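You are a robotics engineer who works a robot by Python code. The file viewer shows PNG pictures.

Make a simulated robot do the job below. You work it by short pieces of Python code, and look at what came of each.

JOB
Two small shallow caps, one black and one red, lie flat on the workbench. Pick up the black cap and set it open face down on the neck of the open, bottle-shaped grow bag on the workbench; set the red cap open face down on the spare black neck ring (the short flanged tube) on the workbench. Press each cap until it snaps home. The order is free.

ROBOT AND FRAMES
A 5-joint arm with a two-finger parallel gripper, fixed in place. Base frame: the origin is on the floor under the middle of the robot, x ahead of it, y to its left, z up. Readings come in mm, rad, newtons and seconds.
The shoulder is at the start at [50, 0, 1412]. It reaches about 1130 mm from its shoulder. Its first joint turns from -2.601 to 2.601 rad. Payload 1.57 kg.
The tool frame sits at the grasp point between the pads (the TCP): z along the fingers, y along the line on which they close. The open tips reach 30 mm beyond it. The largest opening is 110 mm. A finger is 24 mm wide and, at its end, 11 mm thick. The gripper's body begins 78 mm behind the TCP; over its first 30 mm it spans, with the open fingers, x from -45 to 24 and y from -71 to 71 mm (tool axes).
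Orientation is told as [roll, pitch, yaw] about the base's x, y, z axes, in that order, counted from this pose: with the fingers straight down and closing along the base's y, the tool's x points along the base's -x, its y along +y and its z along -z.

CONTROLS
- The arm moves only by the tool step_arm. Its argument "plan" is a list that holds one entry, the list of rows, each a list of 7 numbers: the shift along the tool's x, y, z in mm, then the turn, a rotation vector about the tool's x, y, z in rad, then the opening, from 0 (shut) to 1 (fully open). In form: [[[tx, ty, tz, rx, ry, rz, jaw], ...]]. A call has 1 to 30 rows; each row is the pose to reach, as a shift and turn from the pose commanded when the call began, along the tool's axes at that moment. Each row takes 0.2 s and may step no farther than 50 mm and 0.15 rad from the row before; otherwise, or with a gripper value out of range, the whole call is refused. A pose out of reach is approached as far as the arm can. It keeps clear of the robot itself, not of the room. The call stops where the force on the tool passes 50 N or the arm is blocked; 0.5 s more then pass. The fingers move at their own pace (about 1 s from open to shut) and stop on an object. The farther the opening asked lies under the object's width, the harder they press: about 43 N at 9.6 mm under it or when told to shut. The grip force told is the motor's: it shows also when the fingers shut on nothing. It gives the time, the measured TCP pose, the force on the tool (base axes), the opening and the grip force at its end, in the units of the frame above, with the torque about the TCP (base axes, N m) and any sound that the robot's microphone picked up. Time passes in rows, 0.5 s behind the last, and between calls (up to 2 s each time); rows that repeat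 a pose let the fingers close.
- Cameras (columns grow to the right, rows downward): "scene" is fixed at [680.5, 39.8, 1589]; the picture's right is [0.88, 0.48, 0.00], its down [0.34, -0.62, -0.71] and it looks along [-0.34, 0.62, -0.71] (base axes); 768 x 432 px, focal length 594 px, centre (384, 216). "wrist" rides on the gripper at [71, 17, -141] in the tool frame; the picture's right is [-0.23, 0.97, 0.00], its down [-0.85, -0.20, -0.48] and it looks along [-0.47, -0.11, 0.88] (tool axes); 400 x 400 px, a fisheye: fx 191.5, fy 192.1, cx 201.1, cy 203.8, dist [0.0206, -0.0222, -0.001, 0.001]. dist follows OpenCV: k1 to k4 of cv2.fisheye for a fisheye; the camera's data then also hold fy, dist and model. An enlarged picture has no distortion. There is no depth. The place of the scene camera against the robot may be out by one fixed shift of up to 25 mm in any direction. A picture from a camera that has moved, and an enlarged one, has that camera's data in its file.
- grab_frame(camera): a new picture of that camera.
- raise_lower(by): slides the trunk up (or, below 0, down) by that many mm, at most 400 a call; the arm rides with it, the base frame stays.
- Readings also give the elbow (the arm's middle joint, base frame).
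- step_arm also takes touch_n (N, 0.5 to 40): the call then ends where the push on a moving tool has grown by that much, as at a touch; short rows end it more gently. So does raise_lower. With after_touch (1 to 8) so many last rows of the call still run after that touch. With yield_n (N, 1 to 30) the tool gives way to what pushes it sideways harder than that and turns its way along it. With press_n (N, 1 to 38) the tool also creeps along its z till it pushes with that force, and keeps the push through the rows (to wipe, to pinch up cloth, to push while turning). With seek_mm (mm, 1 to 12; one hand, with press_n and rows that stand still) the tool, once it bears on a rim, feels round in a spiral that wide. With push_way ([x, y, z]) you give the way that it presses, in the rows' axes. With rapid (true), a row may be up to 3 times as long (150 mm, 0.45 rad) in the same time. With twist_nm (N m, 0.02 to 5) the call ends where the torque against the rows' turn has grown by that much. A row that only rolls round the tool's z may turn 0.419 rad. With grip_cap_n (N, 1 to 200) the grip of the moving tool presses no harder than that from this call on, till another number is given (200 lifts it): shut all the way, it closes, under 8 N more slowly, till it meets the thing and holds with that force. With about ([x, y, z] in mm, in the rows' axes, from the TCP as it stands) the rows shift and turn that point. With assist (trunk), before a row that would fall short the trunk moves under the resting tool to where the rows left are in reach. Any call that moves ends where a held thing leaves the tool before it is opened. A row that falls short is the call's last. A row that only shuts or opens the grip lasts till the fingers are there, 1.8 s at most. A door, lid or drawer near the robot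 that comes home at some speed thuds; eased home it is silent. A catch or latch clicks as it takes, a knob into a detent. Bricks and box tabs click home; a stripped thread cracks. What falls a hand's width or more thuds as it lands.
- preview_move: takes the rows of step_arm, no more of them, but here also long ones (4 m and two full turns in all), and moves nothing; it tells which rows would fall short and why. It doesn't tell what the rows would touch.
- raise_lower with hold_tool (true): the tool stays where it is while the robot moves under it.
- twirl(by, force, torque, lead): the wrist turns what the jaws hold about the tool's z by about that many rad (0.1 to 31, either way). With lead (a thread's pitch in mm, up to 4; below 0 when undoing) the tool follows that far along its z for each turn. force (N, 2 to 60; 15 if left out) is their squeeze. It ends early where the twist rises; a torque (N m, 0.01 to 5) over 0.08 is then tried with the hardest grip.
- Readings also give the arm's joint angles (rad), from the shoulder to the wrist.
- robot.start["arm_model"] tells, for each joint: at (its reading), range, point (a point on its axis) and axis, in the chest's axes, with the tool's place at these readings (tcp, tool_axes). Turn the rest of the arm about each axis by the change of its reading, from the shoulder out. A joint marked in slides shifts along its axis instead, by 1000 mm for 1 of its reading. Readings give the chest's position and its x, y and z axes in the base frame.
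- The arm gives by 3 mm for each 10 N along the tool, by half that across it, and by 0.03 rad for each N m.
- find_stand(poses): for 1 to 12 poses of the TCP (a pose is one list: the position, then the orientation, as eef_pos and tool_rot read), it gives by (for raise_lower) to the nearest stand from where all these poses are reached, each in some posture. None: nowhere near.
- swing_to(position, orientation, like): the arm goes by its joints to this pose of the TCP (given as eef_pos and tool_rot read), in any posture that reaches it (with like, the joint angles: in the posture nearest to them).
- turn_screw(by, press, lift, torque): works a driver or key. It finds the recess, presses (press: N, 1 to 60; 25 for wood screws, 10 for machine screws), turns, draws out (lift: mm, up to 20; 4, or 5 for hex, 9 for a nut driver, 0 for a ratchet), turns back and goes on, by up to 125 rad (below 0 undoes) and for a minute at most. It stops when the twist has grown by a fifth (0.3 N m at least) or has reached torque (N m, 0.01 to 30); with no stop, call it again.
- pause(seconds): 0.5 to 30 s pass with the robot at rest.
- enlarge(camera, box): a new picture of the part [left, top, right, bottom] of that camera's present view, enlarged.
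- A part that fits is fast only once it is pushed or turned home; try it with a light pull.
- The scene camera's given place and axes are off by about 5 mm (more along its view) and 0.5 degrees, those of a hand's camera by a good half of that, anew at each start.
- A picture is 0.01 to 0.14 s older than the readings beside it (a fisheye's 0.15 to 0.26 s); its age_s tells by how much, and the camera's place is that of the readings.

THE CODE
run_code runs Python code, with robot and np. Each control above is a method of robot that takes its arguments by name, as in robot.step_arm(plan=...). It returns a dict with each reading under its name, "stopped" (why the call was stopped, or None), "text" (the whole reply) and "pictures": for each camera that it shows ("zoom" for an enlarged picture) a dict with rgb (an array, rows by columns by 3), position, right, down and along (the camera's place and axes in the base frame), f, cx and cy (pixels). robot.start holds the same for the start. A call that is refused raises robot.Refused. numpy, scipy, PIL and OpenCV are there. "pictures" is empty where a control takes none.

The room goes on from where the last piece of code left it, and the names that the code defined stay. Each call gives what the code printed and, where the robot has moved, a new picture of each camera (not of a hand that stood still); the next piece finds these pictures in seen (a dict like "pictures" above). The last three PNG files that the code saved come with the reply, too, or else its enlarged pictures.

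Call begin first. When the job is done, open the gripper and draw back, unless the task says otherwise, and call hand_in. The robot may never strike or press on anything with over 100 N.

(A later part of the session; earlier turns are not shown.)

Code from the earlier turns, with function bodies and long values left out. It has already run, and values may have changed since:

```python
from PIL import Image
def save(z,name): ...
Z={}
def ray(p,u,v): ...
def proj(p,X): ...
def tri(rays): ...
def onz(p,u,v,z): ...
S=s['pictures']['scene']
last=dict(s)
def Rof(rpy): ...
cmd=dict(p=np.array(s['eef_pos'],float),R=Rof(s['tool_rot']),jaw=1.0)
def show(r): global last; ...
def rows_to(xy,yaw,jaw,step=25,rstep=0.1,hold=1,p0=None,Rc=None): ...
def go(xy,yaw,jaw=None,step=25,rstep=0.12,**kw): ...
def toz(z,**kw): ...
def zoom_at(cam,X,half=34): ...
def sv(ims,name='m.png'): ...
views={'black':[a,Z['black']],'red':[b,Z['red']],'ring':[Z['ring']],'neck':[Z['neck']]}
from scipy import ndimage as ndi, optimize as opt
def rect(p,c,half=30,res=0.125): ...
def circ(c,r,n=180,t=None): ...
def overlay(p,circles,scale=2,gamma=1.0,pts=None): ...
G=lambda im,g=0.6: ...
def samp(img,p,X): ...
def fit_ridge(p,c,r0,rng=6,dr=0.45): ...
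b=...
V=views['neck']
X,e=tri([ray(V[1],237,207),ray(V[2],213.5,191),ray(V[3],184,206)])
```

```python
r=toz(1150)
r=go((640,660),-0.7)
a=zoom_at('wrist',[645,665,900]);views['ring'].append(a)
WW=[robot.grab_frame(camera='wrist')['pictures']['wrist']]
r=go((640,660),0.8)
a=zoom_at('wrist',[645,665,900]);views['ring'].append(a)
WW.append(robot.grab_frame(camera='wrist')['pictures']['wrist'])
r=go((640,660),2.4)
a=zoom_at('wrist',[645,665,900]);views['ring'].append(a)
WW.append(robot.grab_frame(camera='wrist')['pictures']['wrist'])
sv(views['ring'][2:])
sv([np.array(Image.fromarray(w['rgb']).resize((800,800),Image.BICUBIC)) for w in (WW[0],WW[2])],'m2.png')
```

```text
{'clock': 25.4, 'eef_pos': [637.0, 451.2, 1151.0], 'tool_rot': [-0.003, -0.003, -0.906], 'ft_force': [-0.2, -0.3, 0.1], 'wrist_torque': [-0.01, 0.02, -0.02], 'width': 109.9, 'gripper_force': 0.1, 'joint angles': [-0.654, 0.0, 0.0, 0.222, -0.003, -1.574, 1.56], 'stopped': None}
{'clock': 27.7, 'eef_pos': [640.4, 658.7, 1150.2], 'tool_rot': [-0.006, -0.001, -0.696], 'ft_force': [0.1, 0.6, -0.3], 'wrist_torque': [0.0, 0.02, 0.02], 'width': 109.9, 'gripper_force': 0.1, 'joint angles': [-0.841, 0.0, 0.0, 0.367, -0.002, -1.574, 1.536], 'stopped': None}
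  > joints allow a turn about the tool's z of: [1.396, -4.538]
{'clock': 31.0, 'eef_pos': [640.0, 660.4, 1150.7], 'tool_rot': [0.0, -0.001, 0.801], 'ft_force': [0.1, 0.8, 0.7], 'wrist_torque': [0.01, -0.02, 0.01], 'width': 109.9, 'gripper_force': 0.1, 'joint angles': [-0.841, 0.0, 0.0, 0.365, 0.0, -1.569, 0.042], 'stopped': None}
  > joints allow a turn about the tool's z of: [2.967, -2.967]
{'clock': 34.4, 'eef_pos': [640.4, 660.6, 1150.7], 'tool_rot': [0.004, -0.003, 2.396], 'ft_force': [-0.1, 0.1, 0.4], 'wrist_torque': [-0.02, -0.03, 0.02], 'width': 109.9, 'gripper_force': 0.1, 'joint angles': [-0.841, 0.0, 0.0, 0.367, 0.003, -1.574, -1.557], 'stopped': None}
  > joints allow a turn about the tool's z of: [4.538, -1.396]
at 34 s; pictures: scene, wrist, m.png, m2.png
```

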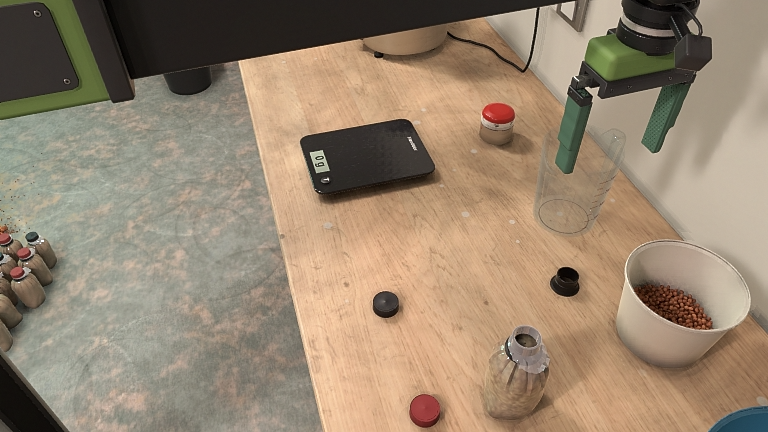

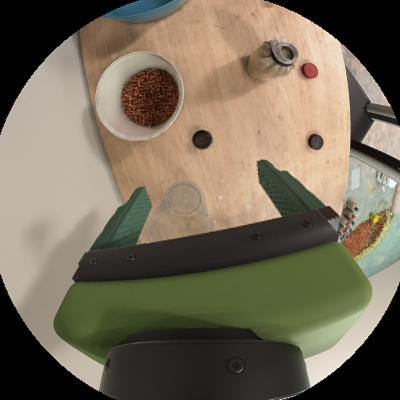

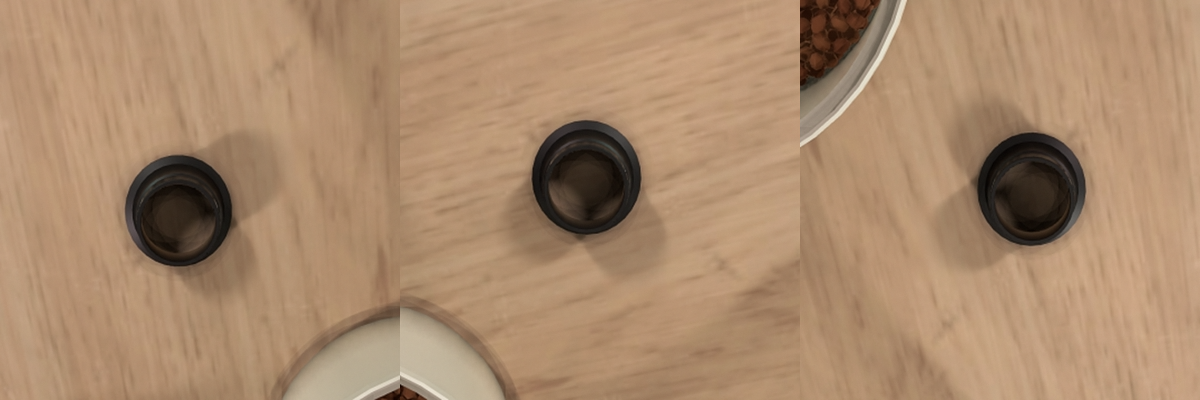

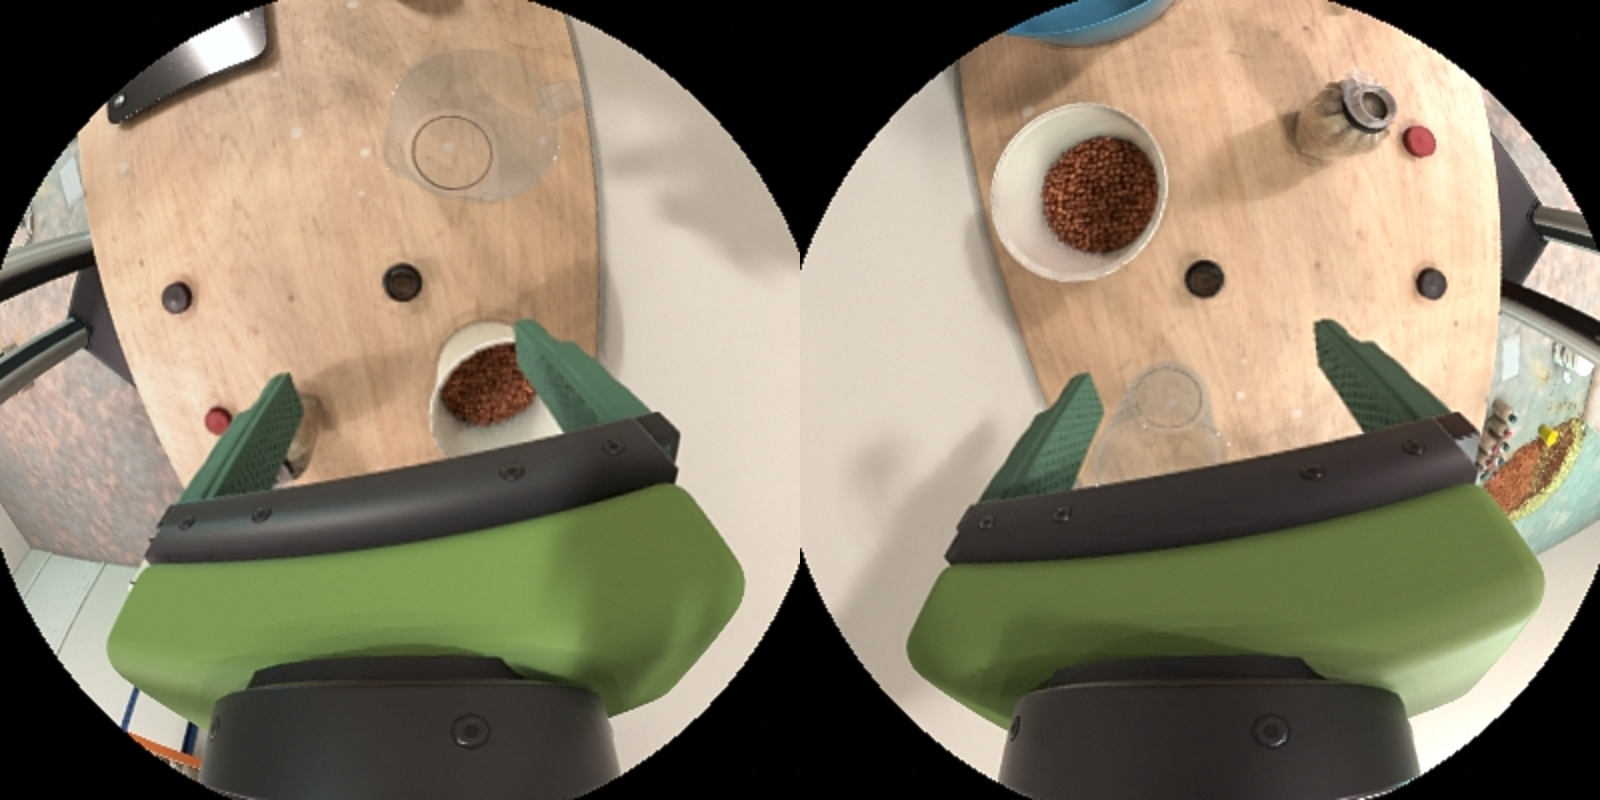

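```python
V=views['ring']
print('flange',tri([ray(V[2],178.5,211),ray(V[3],186.5,177.5),ray(V[4],231.5,189)]))
def fitc(P):
    P=np.array(P)[:,:2];A=np.c_[2*P,np.ones(len(P))];x=np.linalg.lstsq(A,(P**2).sum(1),rcond=None)[0]
    return np.round([x[0],x[1],np.sqrt(x[2]+x[0]**2+x[1]**2)],1)
S2=dict(S);S2['position']=S['position']-np.array([7.5,5.2,0])
bw=[((1088-800)/2,103/2),((992-800)/2,195/2),((1080-800)/2,281/2),((1168-800)/2,185/2),(225/2,127/2),(340/2,255/2)]
bs=[(625,270),(665,240),(750,297),(700,335),(720,257),(650,313)]
for zz in (960,980,1000,1020):
    print(zz,fitc([onz(WW[2],u,v,zz) for u,v in bw]),fitc([onz(S2,u,v,zz) for u,v in bs]))
jw=[(395/2,100/2),(460/2,49/2),(558/2,140/2),(490/2,202/2),(420/2,180/2)]
js=[(545,135),(565,123),(590,130),(612,160),(590,173),(560,165)]
for zz in (1000,1020,1040,1060):
    print(zz,fitc([onz(WW[0],u,v,zz) for u,v in jw]),fitc([onz(S2,u,v,zz) for u,v in js]))
sv([G(rect(v,[643,668,902],half=30,res=0.125),0.5) for v in V[2:]])
sv([G(rect(V[0],[650,673,902],half=40,res=0.125),0.5),G(rect(V[1],[643,668,902],half=40,res=0.125),0.5)],'m2.png')
```

```text
flange (array([639.62814988, 657.09215026, 872.55749677]), [1.255763702996943, 0.7901260683066597, 1.8702989921304662])
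960 [785.3 638.2  80.9] [790.5 668.6  80.2]
980 [779.  635.9  76. ] [786.7 648.4  77.6]
1000 [772.8 633.6  71.1] [783.  628.2  75.1]
1020 [766.5 631.2  66.2] [779.3 608.1  72.5]
1000 [594.3 809.5  62.8] [585.5 835.2  58.7]
1020 [594.4 803.2  58.5] [588.4 808.   56.7]
1040 [594.5 796.9  54.1] [591.4 780.8  54.7]
1060 [594.7 790.7  49.8] [594.4 753.7  52.7]
at 34 s; pictures: m.png, m2.png
```

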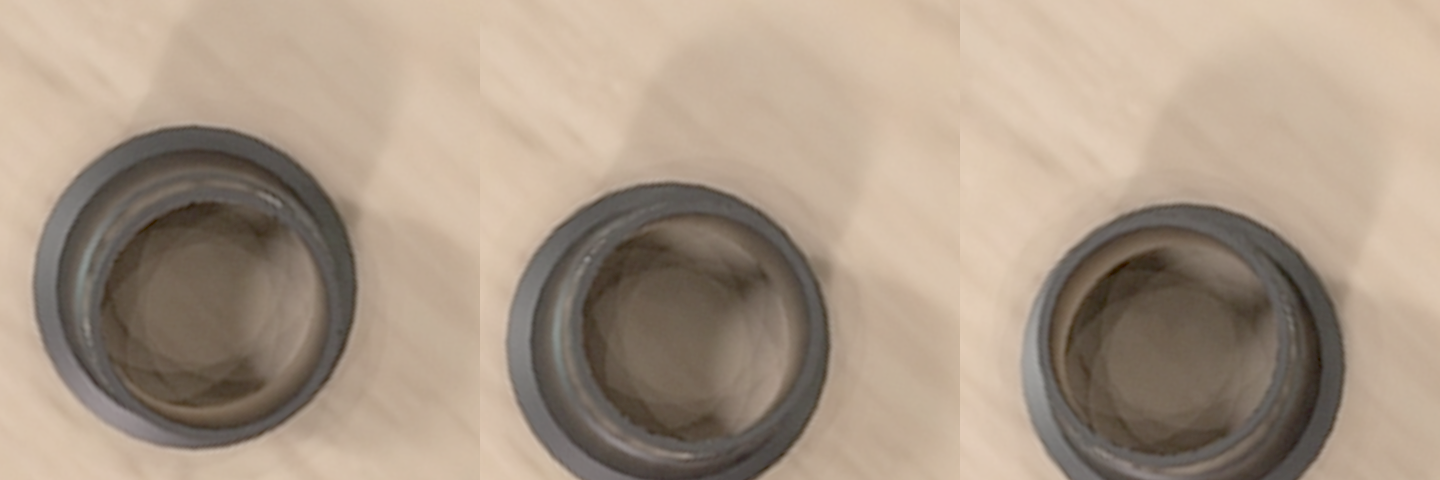

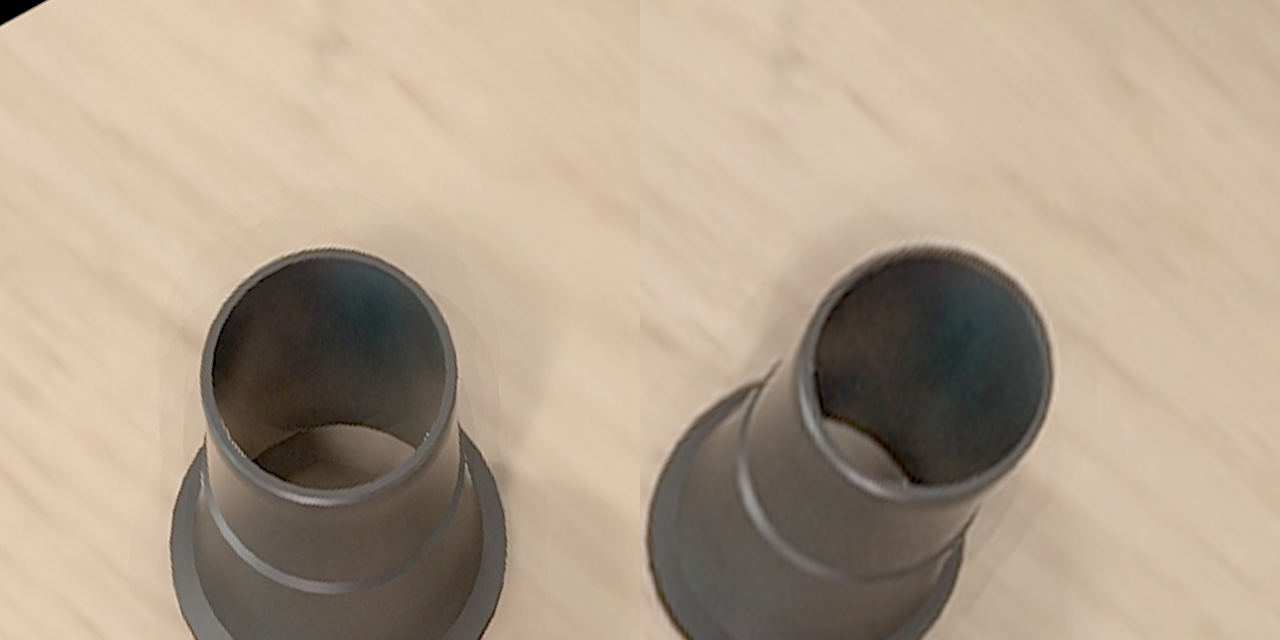

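```python
def rows_to(xy,yaw,jaw,step=25,rstep=0.1,hold=2):
    p0=np.array(last['eef_pos'],float); y0=last['tool_rot'][2]
    Rc=Rof([0,0,y0])
    d=np.array([xy[0]-p0[0],xy[1]-p0[1],0.]); dy=0 if yaw is None else yaw-y0
    n=int(max(1,np.ceil(np.linalg.norm(d)/step),np.ceil(abs(dy)/rstep)))
    rows=[[*(Rc.T@d*i/n),0,0,-dy*i/n,jaw] for i in range(1,n+1)]
    rows+=[rows[-1]]*hold
    return [[float(x) for x in r] for r in rows]
def nudge(dx,dy,jaw=None,n=2,**kw):
    if jaw is None: jaw=cmd['jaw']
    cmd['jaw']=jaw
    d=Rof([0,0,last['tool_rot'][2]]).T@np.array([dx,dy,0.])
    rows=[[float(d[0]*min(1,i/n)),float(d[1]*min(1,i/n)),0,0,0,0,jaw] for i in range(1,n+3)]
    return show(robot.step_arm(plan=[rows],**kw))
r=go((546.8,374.3),0.7,jaw=0.55)
r=toz(1030)
```

```text
{'clock': 38.2, 'eef_pos': [547.1, 373.4, 1150.6], 'tool_rot': [0.0, 0.003, 0.706], 'ft_force': [0.1, 0.0, -0.5], 'wrist_torque': [0.01, -0.01, 0.01], 'width': 60.3, 'gripper_force': 0.0, 'joint angles': [-0.644, 0.0, 0.0, 0.103, 0.0, -1.573, -0.059], 'stopped': None}
  > mean force: [-0.35, -0.43, -0.36]
  > joints allow a turn about the tool's z of: [2.967, -2.793]
{'clock': 40.1, 'eef_pos': [545.9, 373.9, 1030.1], 'tool_rot': [0.0, 0.003, 0.706], 'ft_force': [1.1, 0.2, -0.5], 'wrist_torque': [-0.01, 0.01, 0.0], 'width': 60.3, 'gripper_force': 0.0, 'joint angles': [-0.646, 0.0, 0.0, 0.101, 0.0, -1.573, -0.058], 'stopped': None}
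at 40 s; pictures: scene, wrist
```

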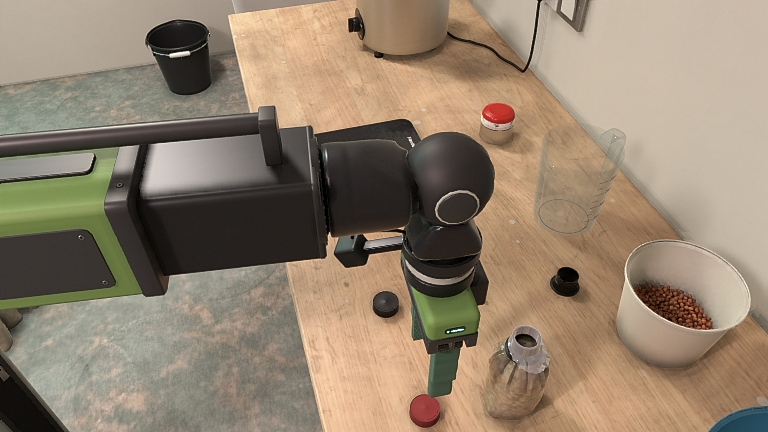

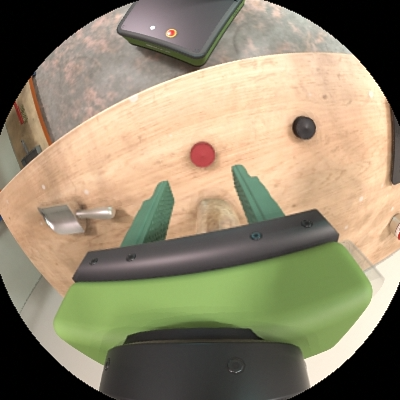

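```python
r=toz(930,touch_n=5)
a=zoom_at('wrist',[546.8,374.3,890],half=50)
q,f=fit_ridge(a,[546.8,374.3,890],16.05,rng=4);print(q,f)
sv([a])
```

```text
{'clock': 46.9, 'eef_pos': [545.4, 373.8, 929.3], 'tool_rot': [0.0, 0.003, 0.706], 'ft_force': [0.3, 1.2, 0.0], 'wrist_torque': [0.0, 0.02, -0.02], 'width': 60.3, 'gripper_force': 0.1, 'joint angles': [-0.646, 0.0, 0.0, 0.101, 0.0, -1.573, -0.058], 'stopped': None}
[544.95356048 374.5680486   16.1666554 ] -0.05078354520356285
at 47 s; pictures: scene, wrist, m.png
```

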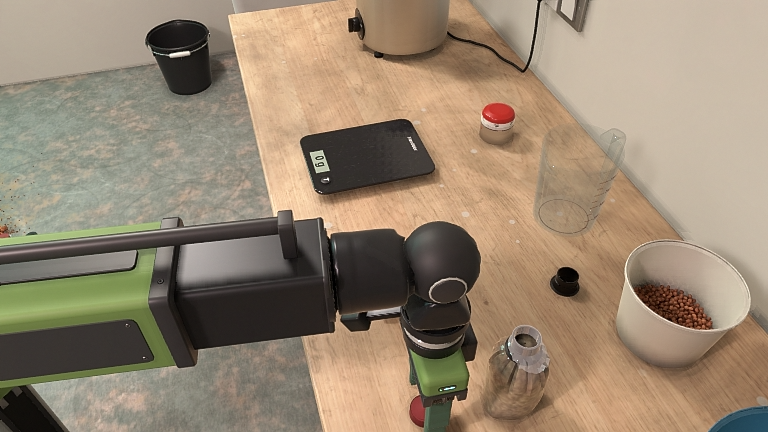

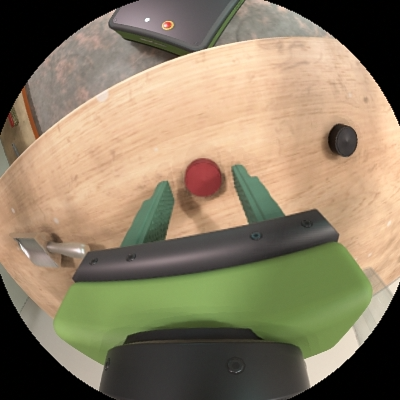

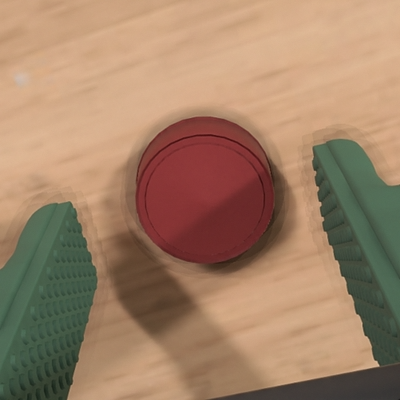

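```python
r=toz(912,touch_n=4)
for i in range(8):
    r=show(robot.raise_lower(by=-1.5,touch_n=3))
    if r['stopped'] or r['ft_force'][2]>2.5: break
r=show(robot.pause(seconds=0.6))
a=zoom_at('wrist',[546.8,374.3,890],half=50);sv([a])
```

```text
{'clock': 48.5, 'eef_pos': [546.3, 373.9, 913.8], 'tool_rot': [0.0, 0.003, 0.706], 'ft_force': [-0.4, -0.5, -0.7], 'wrist_torque': [0.0, -0.01, 0.03], 'width': 60.3, 'gripper_force': 0.0, 'joint angles': [-0.646, 0.0, 0.0, 0.103, 0.0, -1.573, -0.058], 'stopped': None}
{'clock': 49.2, 'eef_pos': [547.1, 373.2, 911.5], 'tool_rot': [0.0, 0.003, 0.706], 'ft_force': [-0.4, 0.0, 0.1], 'wrist_torque': [-0.01, -0.02, 0.02], 'width': 60.3, 'gripper_force': 0.1, 'joint angles': [-0.646, 0.0, 0.0, 0.101, 0.0, -1.573, -0.058], 'stopped': None}
{'clock': 50.2, 'eef_pos': [546.7, 374.9, 911.3], 'tool_rot': [0.0, 0.001, 0.706], 'ft_force': [1.4, -1.4, 5.7], 'wrist_torque': [0.02, -0.03, -0.04], 'width': 60.3, 'gripper_force': 0.1, 'joint angles': [-0.646, 0.0, 0.0, 0.101, 0.0, -1.571, -0.058], 'stopped': 'the force on the tool changed by as much as was asked; the commanded pose is now the measured one'}
  > stopped: the force on the tool changed by as much as was asked; the commanded pose is now the measured one
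{'clock': 50.8, 'eef_pos': [546.7, 374.9, 911.3], 'tool_rot': [0.0, 0.001, 0.706], 'ft_force': [0.3, 0.6, 6.8], 'wrist_torque': [0.03, 0.02, 0.01], 'width': 60.3, 'gripper_force': 0.0, 'joint angles': [-0.646, 0.0, 0.0, 0.101, 0.0, -1.571, -0.058], 'stopped': None}
  > mean force: [0.73, 0.33, 6.07]
at 51 s; pictures: scene, wrist, m.png
```

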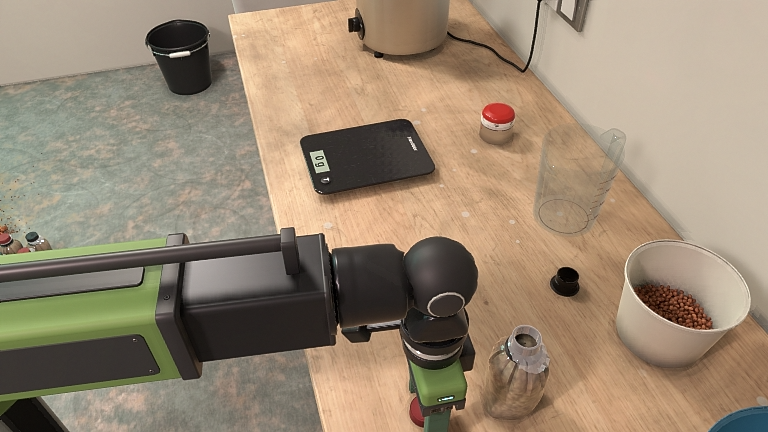

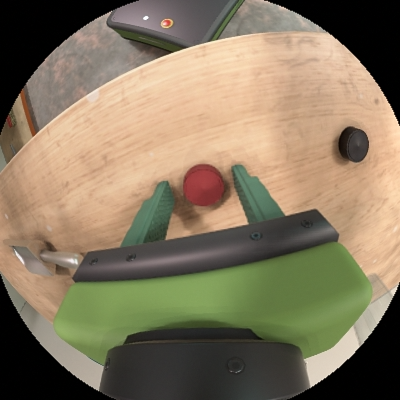

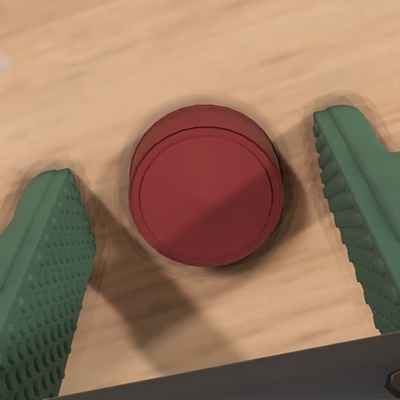

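```python
r=show(robot.raise_lower(by=3.0))
def grip(j,n=3,**kw):
    cmd['jaw']=j
    return show(robot.step_arm(plan=[[[0,0,0,0,0,0,j]]*n],**kw))
r=grip(0.38)
r=grip(0.0,n=5,grip_cap_n=15)
a=zoom_at('wrist',[546.8,374.3,890],half=40);sv([a])
```

```text
{'clock': 51.5, 'eef_pos': [546.7, 373.8, 911.9], 'tool_rot': [0.0, 0.003, 0.706], 'ft_force': [0.0, -1.0, 0.7], 'wrist_torque': [0.0, 0.0, -0.01], 'width': 60.3, 'gripper_force': 0.0, 'joint angles': [-0.646, 0.0, 0.0, 0.101, 0.0, -1.573, -0.058], 'stopped': None}
{'clock': 52.4, 'eef_pos': [546.6, 373.9, 911.9], 'tool_rot': [0.0, 0.003, 0.706], 'ft_force': [0.1, 0.5, 0.7], 'wrist_torque': [0.0, 0.0, 0.0], 'width': 41.7, 'gripper_force': 0.1, 'joint angles': [-0.646, 0.0, 0.0, 0.101, 0.0, -1.573, -0.058], 'stopped': None}
  > mean force: [-0.12, 0.11, -0.02]
  > joints allow a turn about the tool's z of: [2.967, -2.793]
{'clock': 54.0, 'eef_pos': [547.9, 375.7, 913.5], 'tool_rot': [0.0, 0.003, 0.706], 'ft_force': [0.1, 0.0, 0.3], 'wrist_torque': [0.01, -0.02, 0.01], 'width': 37.6, 'gripper_force': 12.8, 'joint angles': [-0.646, 0.0, 0.0, 0.103, 0.0, -1.573, -0.058], 'stopped': None}
  > mean force: [0.06, 0.1, -0.2]
  > joints allow a turn about the tool's z of: [2.967, -2.793]
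at 54 s; pictures: scene, wrist, m.png
```

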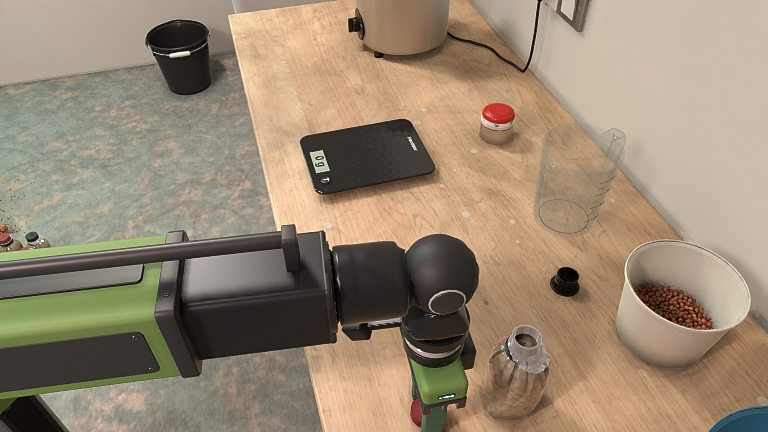

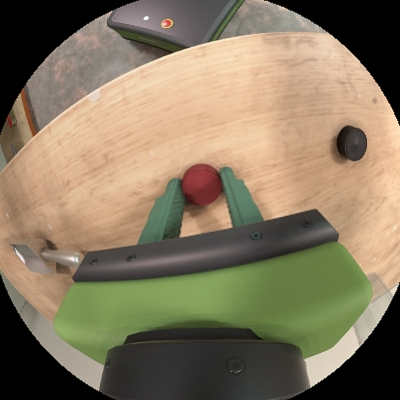

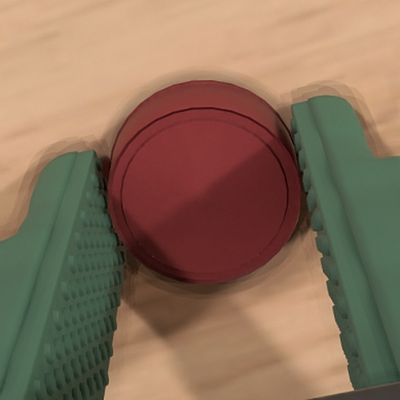

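```python
r=grip(0.0,n=4,grip_cap_n=35)
def wz(box=(162,145,242,225)):
    z=dict(robot.enlarge(camera='wrist',box=list(box))['pictures']['zoom']); z['tcp']=np.array(last['eef_pos']); z['rot']=np.array(last['tool_rot']); return z
a0=wz()
r=toz(1100)
a1=wz()
sv([a0,a1])
```

```text
{'clock': 54.9, 'eef_pos': [547.8, 375.7, 913.5], 'tool_rot': [0.0, 0.003, 0.706], 'ft_force': [-0.4, 0.6, 1.3], 'wrist_torque': [-0.06, -0.02, -0.03], 'width': 37.4, 'gripper_force': 32.3, 'joint angles': [-0.646, 0.0, 0.0, 0.103, 0.0, -1.573, -0.058], 'stopped': None}
  > mean force: [-0.35, 0.18, -0.2]
  > joints allow a turn about the tool's z of: [2.967, -2.793]
{'clock': 57.5, 'eef_pos': [546.2, 374.7, 1099.8], 'tool_rot': [0.0, 0.001, 0.706], 'ft_force': [0.1, -0.3, -0.5], 'wrist_torque': [-0.05, -0.02, -0.03], 'width': 37.4, 'gripper_force': 32.2, 'joint angles': [-0.646, 0.0, 0.0, 0.101, 0.0, -1.573, -0.058], 'stopped': None}
at 57 s; pictures: scene, wrist, m.png
```

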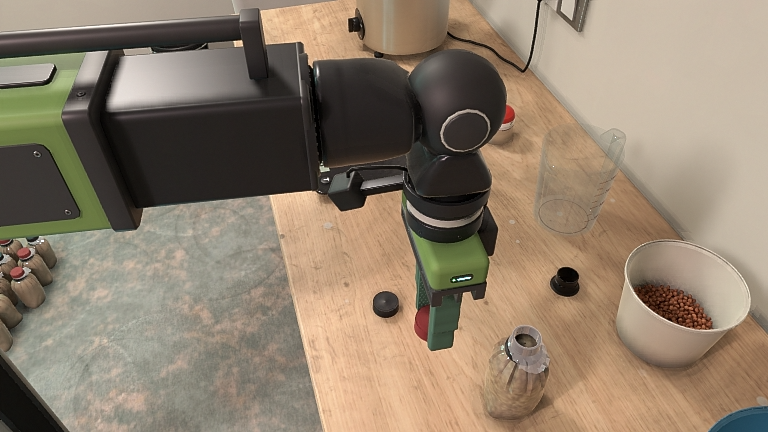

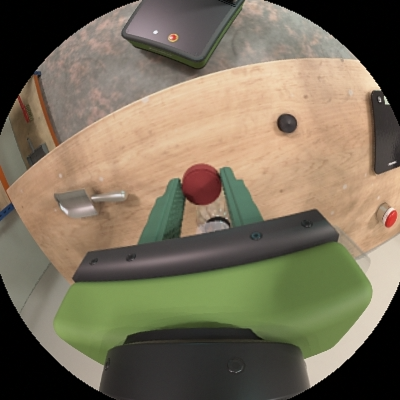

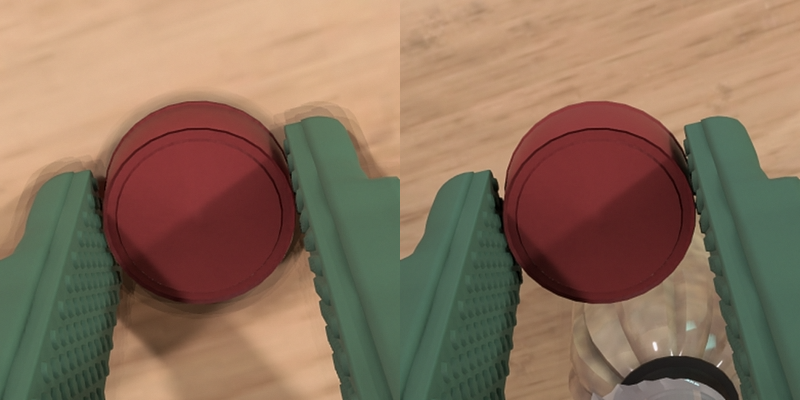

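```python
r=go((639.6,657),-0.25)
r=toz(1020,touch_n=5)
seen['scene']=robot.grab_frame(camera='scene')['pictures']['scene']
a=zoom_at('wrist',[639.6,657,900]);b=zoom_at('scene',[647,662,1000],half=40)
sv([a,b])
```

```text
{'clock': 60.6, 'eef_pos': [639.7, 655.6, 1099.0], 'tool_rot': [-0.002, 0.004, -0.249], 'ft_force': [-0.1, -0.3, -0.5], 'wrist_torque': [-0.01, 0.01, 0.02], 'width': 37.4, 'gripper_force': 32.2, 'joint angles': [-0.838, 0.0, 0.0, 0.363, 0.003, -1.573, 1.087], 'stopped': None}
  > mean force: [0.24, 0.43, -0.21]
  > joints allow a turn about the tool's z of: [1.92, -4.014]
{'clock': 66.0, 'eef_pos': [640.9, 658.0, 1020.2], 'tool_rot': [-0.002, 0.004, -0.249], 'ft_force': [0.0, 0.2, 0.4], 'wrist_torque': [0.03, 0.02, 0.03], 'width': 37.4, 'gripper_force': 33.0, 'joint angles': [-0.838, 0.0, 0.0, 0.363, 0.003, -1.573, 1.087], 'stopped': None}
at 66 s; pictures: scene, wrist, m.png
```

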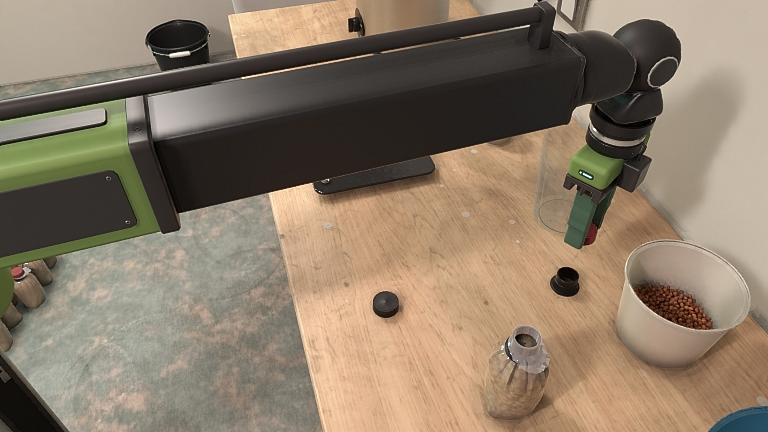

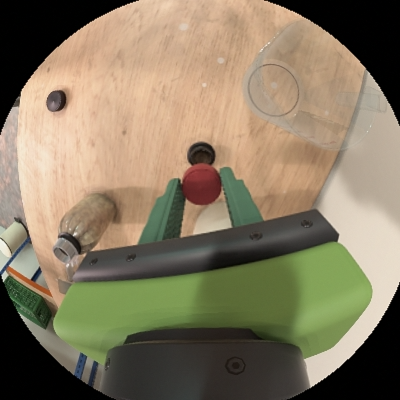

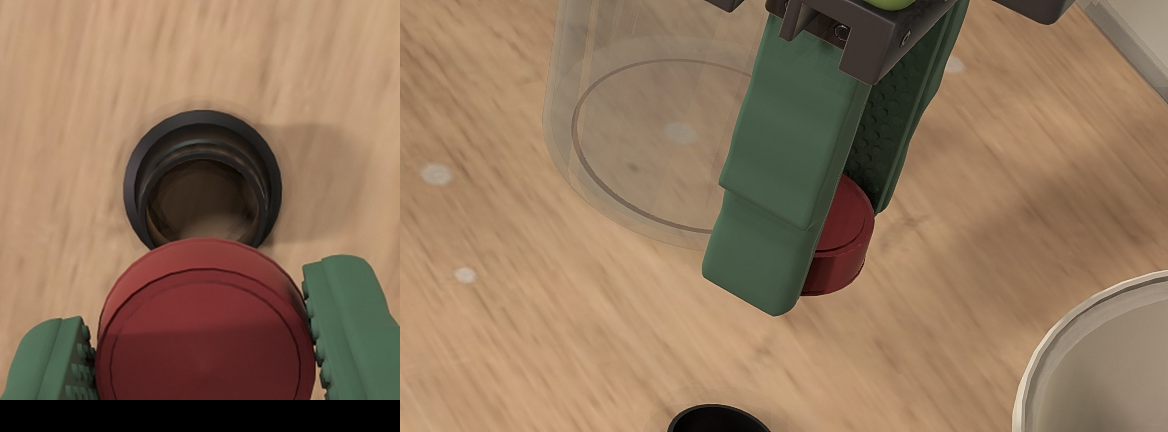

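```python
r=toz(957,touch_n=4)
def sz(X,half=34):
    seen['scene']=S
    return zoom_at('scene',X,half)
a=wz();b=sz([647,662,920])
sv([np.array(Image.fromarray(G(a['rgb'],0.7)).resize((800,800),Image.BICUBIC)),np.array(Image.fromarray(G(b['rgb'],0.7)[:,168:600]).resize((800,800),Image.BICUBIC))])
```

```text
{'clock': 70.4, 'eef_pos': [639.2, 655.7, 956.8], 'tool_rot': [-0.002, 0.004, -0.249], 'ft_force': [0.0, 0.3, 0.0], 'wrist_torque': [-0.03, -0.03, 0.02], 'width': 37.4, 'gripper_force': 32.4, 'joint angles': [-0.838, 0.0, 0.0, 0.363, 0.003, -1.573, 1.087], 'stopped': None}
at 70 s; pictures: scene, wrist, m.png
```

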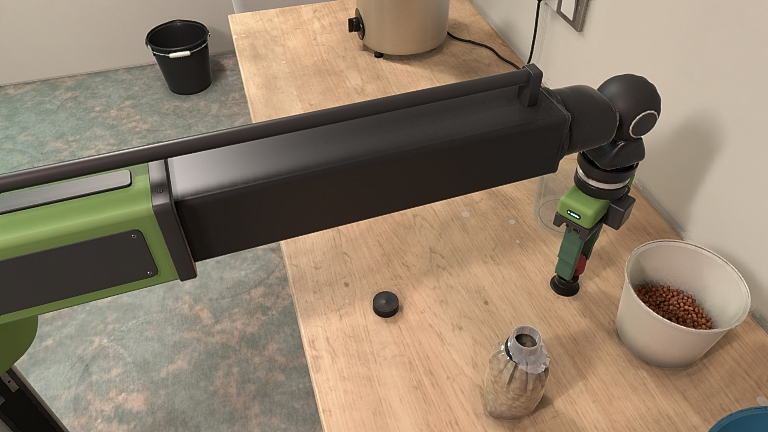

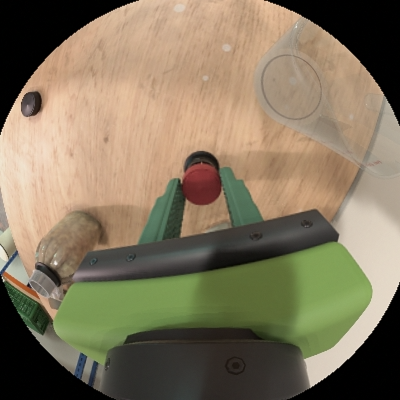

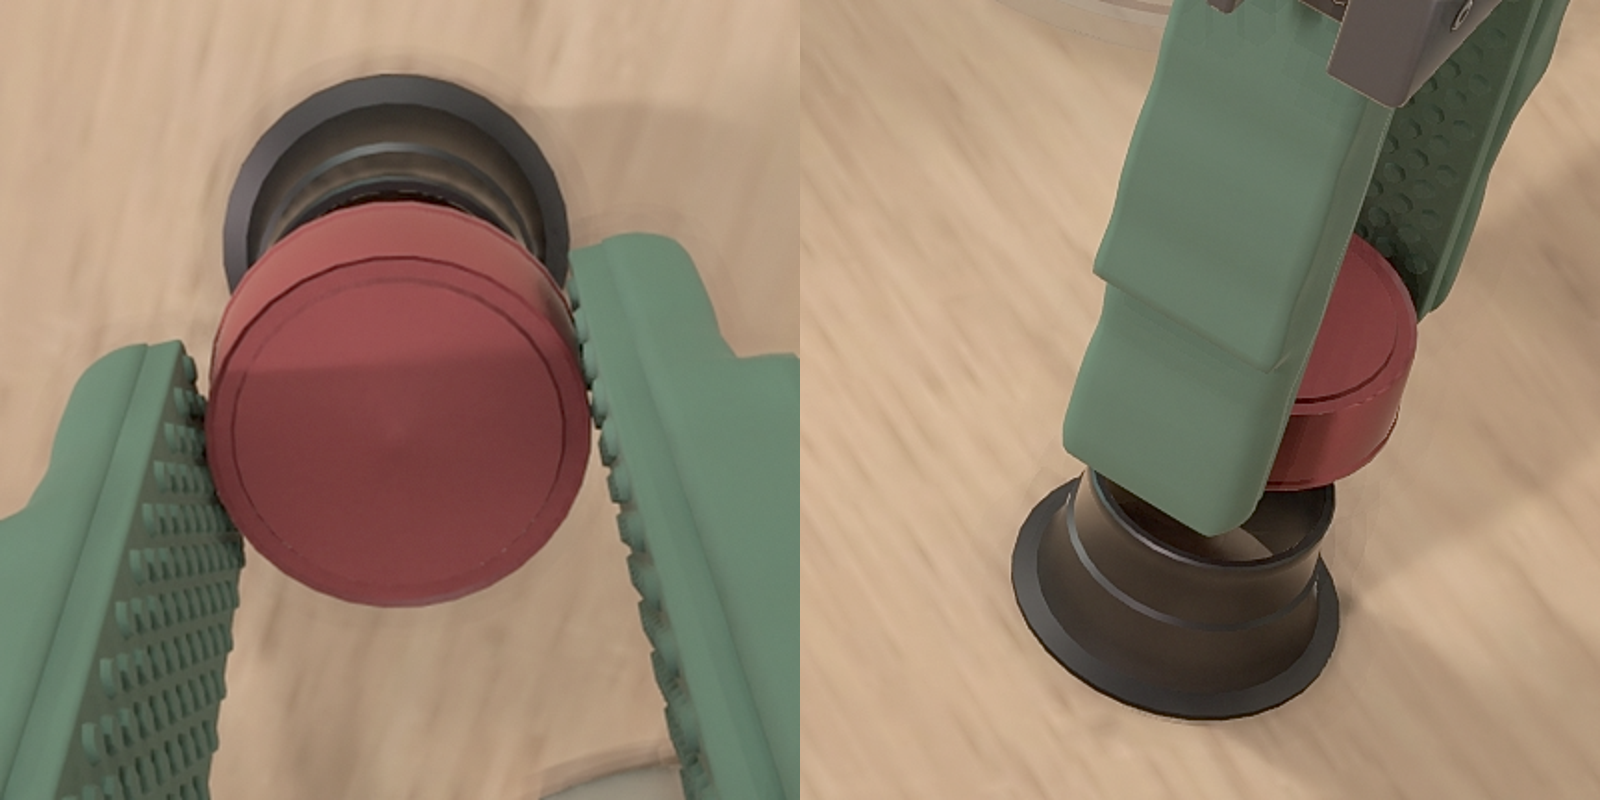

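```python
def snapfit(p,z,pts,r=None,win=0.7,span=6,chan=None):
    """pts: rough pixel points on a circle's edge; snap to the strongest radial gradient near each, fit circle in plane z"""
    P=np.array([onz(p,u,v,z) for u,v in pts])
    def cf(P,r):
        A=np.c_[2*P[:,:2],np.ones(len(P))];x=np.linalg.lstsq(A,(P[:,:2]**2).sum(1),rcond=None)[0]
        q0=[x[0],x[1],np.sqrt(x[2]+x[0]**2+x[1]**2)]
        if r is None: o=opt.least_squares(lambda q:np.hypot(P[:,0]-q[0],P[:,1]-q[1])-q[2],q0,loss='soft_l1',f_scale=0.1);return o.x,o.fun.std()
        o=opt.least_squares(lambda q:np.hypot(P[:,0]-q[0],P[:,1]-q[1])-r,q0[:2],loss='soft_l1',f_scale=0.1);return np.r_[o.x,r],o.fun.std()
    q,_=cf(P,r)
    ang=np.arctan2(P[:,1]-q[1],P[:,0]-q[0])
    ts=np.concatenate([t+np.radians(np.linspace(-span,span,7)) for t in ang])
    im=ndi.gaussian_filter(p['rgb'].astype(float),(0.7,0.7,0))
    for it in range(2):
        ds=np.arange(-win,win+1e-6,0.025)
        prof=np.array([[samp(im[...,k],p,circ([q[0],q[1],z],q[2]+d,t=ts)) for k in range(3)] for d in ds])
        g=np.linalg.norm(np.gradient(prof,axis=0),axis=1)
        rr=q[2]+ds[g.argmax(0)]
        P2=np.c_[q[0]+rr*np.cos(ts),q[1]+rr*np.sin(ts),np.full(len(ts),z)]
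        q,sd=cf(P2,r)
    return np.round(q,2),round(float(sd),2),proj(p,P2)
fl_w=np.array([(224,260),(228,200),(262,135),(320,88),(395,73),(470,90),(530,135),(562,190),(568,222)])/2
def scp(pts): return [((u-800)*432/800+168,v*432/800) for u,v in pts]
fl_s=scp([(1040,505),(1012,565),(1035,635),(1100,695),(1200,719),(1290,695),(1333,645),(1333,590)])
rt_s=scp([(1090,490),(1120,530),(1170,562),(1240,572),(1300,555),(1332,515)])
ct_s=scp([(1365,245),(1395,275),(1415,320),(1412,365),(1385,398),(1330,414)])
tcpz=last['eef_pos'][2]
for zb in (876,878,880.5):
    zc=zb+14.3+tcpz-912.7
    print('zb',zb,'W flange',snapfit(a,zb+1,fl_w)[:2],'cap',np.round(fit_ridge(a,[639,656,zc],16.1,rng=4)[0],2))
    print('      S flange',snapfit(b,zb+0.5,fl_s)[:2],'top',snapfit(b,zb+25,rt_s,r=16)[:2],'cap',snapfit(b,zc,ct_s,r=18.4)[:2])
zb=878;zc=zb+14.3+tcpz-912.7
o1=overlay(a,[],pts=snapfit(a,zb+1,fl_w)[2],gamma=0.7)
o2=overlay(b,[],pts=np.vstack([snapfit(b,zb+.5,fl_s)[2],snapfit(b,zb+25,rt_s,r=16)[2],snapfit(b,zc,ct_s,r=18.4)[2]]),gamma=0.7)[:,336:1200]
sv([o1,o2])
```

```text
zb 876 W flange (array([640.15, 656.29,  21.7 ]), 0.07) cap [640.96 656.    16.37]
      S flange (array([651.25, 666.8 ,  21.99]), 0.14) top (array([651.4 , 666.84,  16.  ]), 0.31) cap (array([651.3 , 668.68,  18.4 ]), 0.23)
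zb 878 W flange (array([639.58, 656.58,  21.51]), 0.07) cap [640.17 656.39  16.17]
      S flange (array([651.33, 665.04,  21.93]), 0.14) top (array([651.36, 665.46,  16.  ]), 0.36) cap (array([651.31, 666.75,  18.4 ]), 0.21)
zb 880.5 W flange (array([638.86, 656.95,  21.26]), 0.07) cap [639.2  656.89  15.93]
      S flange (array([651.43, 662.84,  21.85]), 0.14) top (array([651.42, 663.29,  16.  ]), 0.37) cap (array([651.31, 664.32,  18.4 ]), 0.22)
at 70 s; pictures: m.png
```

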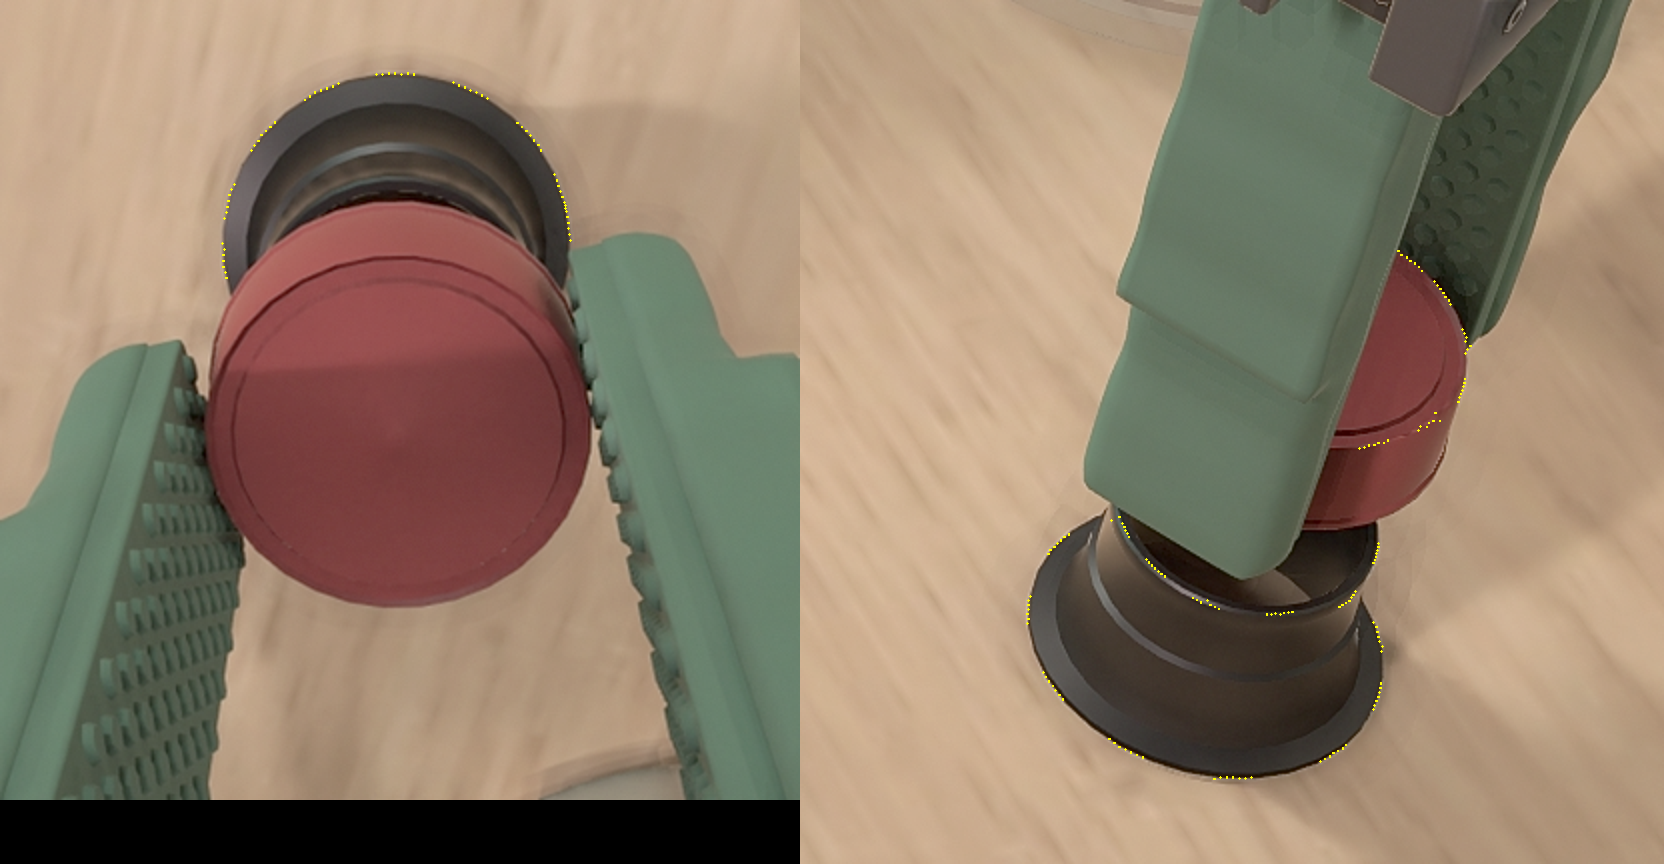

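```python
r=toz(942,touch_n=4)
def brief(r):
    global last
    last=r
    extra=[l for l in r['text'].split('\n') if not l.startswith(('clock','eef_pos','tool_rot','ft_force','wrist_torque','width','gripper_force','joint angles','elbow','trunk travel','chest','joints allow'))]
    print(r['eef_pos'],r['tool_rot'],'F',r['ft_force'],'T',r['wrist_torque'],'w',r['width'],'chest',r['chest position'][2],extra)
    return r
for i in range(10):
    r=brief(robot.raise_lower(by=-2,touch_n=4))
    if r['stopped'] or r['ft_force'][2]>3: break
def both(X,half=34):
    a=wz();b=sz(X,half)
    sv([np.array(Image.fromarray(G(a['rgb'],0.7)).resize((800,800),Image.BICUBIC)),np.array(Image.fromarray(G(b['rgb'],0.7)[:,168:600]).resize((800,800),Image.BICUBIC))])
    return a,b
a,b=both([647,662,920])
```

```text
{'clock': 71.9, 'eef_pos': [640.6, 655.3, 941.9], 'tool_rot': [-0.002, 0.004, -0.249], 'ft_force': [0.3, -0.2, -0.9], 'wrist_torque': [-0.01, 0.0, -0.03], 'width': 37.4, 'gripper_force': 32.8, 'joint angles': [-0.838, 0.0, 0.0, 0.363, 0.003, -1.573, 1.087], 'stopped': None}
[640.7, 655.4, 939.5] [-0.002, 0.004, -0.249] F [-0.6, 0.7, 0.2] T [-0.01, 0.0, -0.01] w 37.4 chest 1179.9 []
[640.5, 655.5, 937.6] [-0.002, 0.004, -0.249] F [-0.1, -0.7, 0.1] T [0.0, 0.02, 0.0] w 37.4 chest 1175.9 []
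[641.2, 656.4, 936.8] [-0.002, 0.004, -0.249] F [-0.7, 0.0, -0.5] T [-0.01, 0.04, -0.01] w 37.4 chest 1173.7 []
[640.3, 655.6, 933.5] [-0.002, 0.004, -0.249] F [-1.2, 0.4, 0.0] T [0.0, -0.01, -0.03] w 37.4 chest 1172.2 []
[639.8, 655.0, 931.2] [-0.002, 0.004, -0.249] F [0.4, 0.3, -0.9] T [-0.03, 0.01, -0.01] w 37.4 chest 1170.6 []
[640.2, 656.1, 930.3] [-0.002, 0.004, -0.249] F [-0.1, 0.9, -0.1] T [-0.02, -0.01, 0.0] w 37.4 chest 1168.1 []
[639.0, 656.6, 928.9] [-0.002, 0.004, -0.249] F [0.6, 0.3, 0.1] T [-0.01, 0.04, -0.02] w 37.4 chest 1167.4 []
[640.6, 655.7, 925.7] [-0.002, 0.002, -0.249] F [-0.6, -0.1, 2.5] T [0.0, -0.05, 0.01] w 37.4 chest 1165.0 ['heard: snap', 'stopped: the force on the tool changed by as much as was asked; the commanded pose is now the measured one']
at 79 s; pictures: scene, wrist, m.png
```

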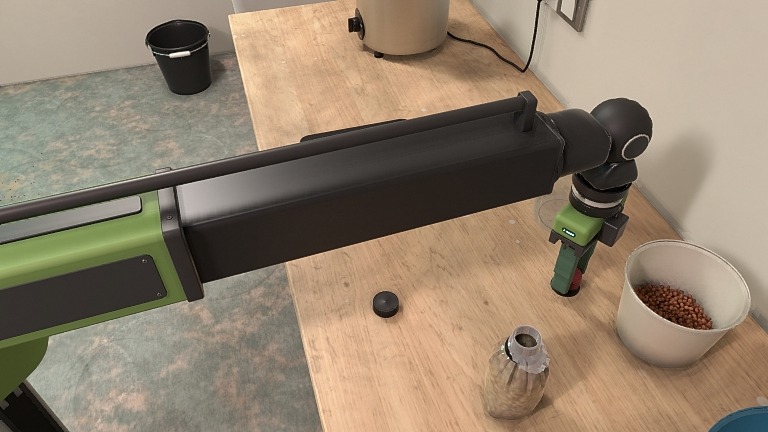

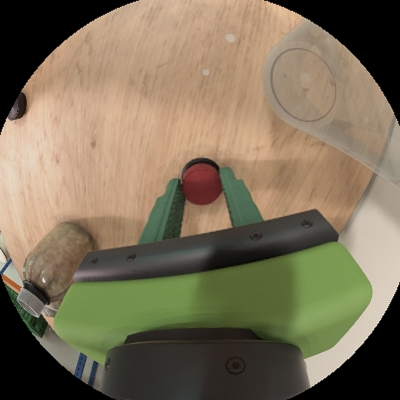

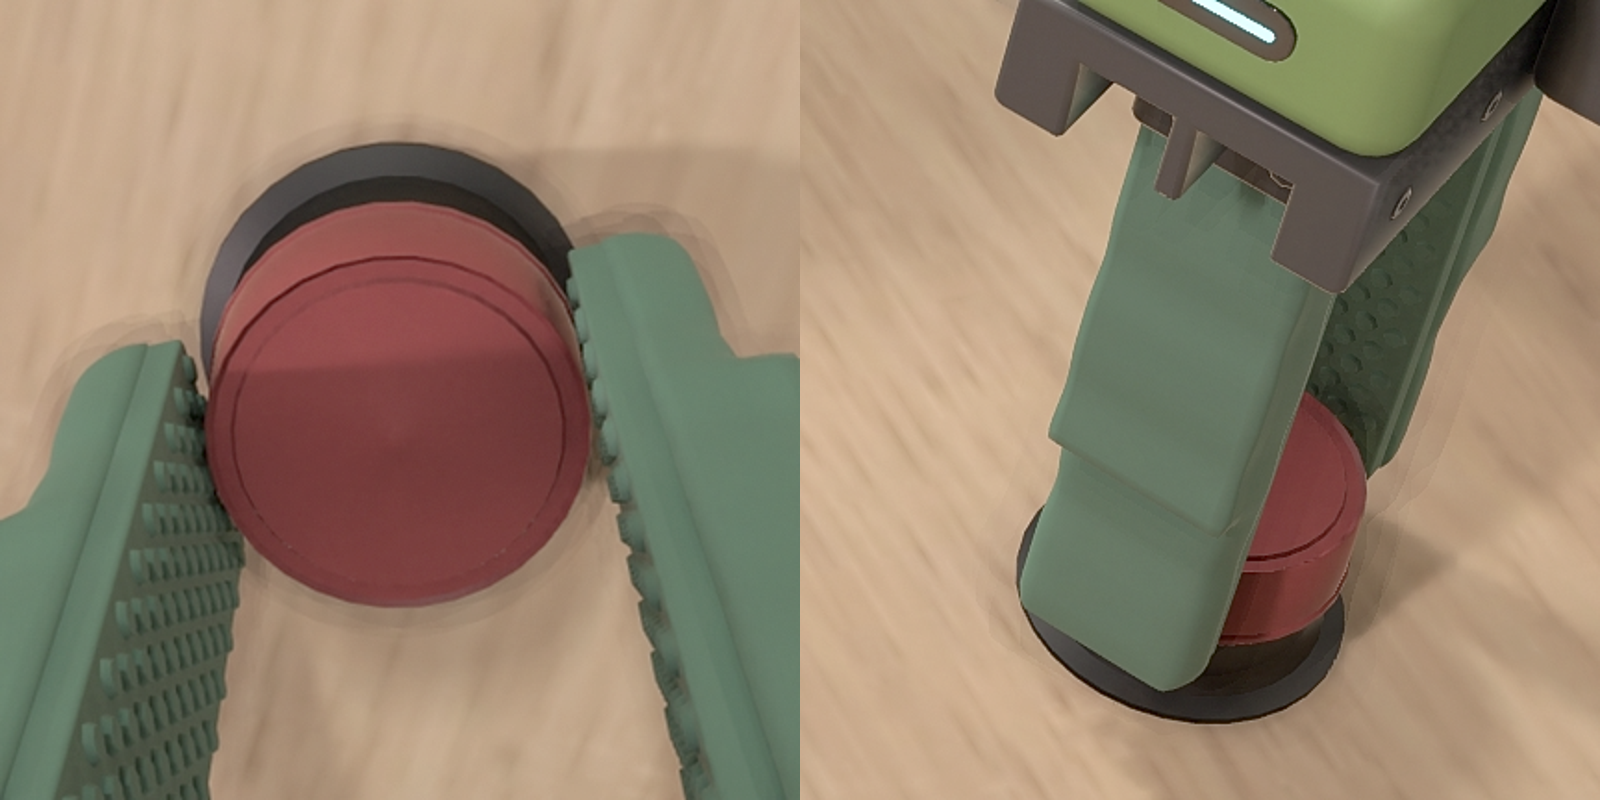

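```python
for i in range(8):
    r=brief(robot.raise_lower(by=-1.5,touch_n=12))
    if r['ft_force'][2]>18: break
a,b=both([647,662,920])
```

```text
[640.5, 655.6, 925.6] [0.0, 0.002, -0.249] F [2.6, 1.3, 10.4] T [0.05, -0.06, 0.03] w 37.4 chest 1164.1 []
[640.2, 655.3, 925.5] [0.005, 0.0, -0.251] F [0.1, 0.2, 18.1] T [0.0, 0.03, 0.0] w 37.4 chest 1163.5 ['stopped: the force on the tool changed by as much as was asked; the commanded pose is now the measured one']
at 80 s; pictures: scene, wrist, m.png
```

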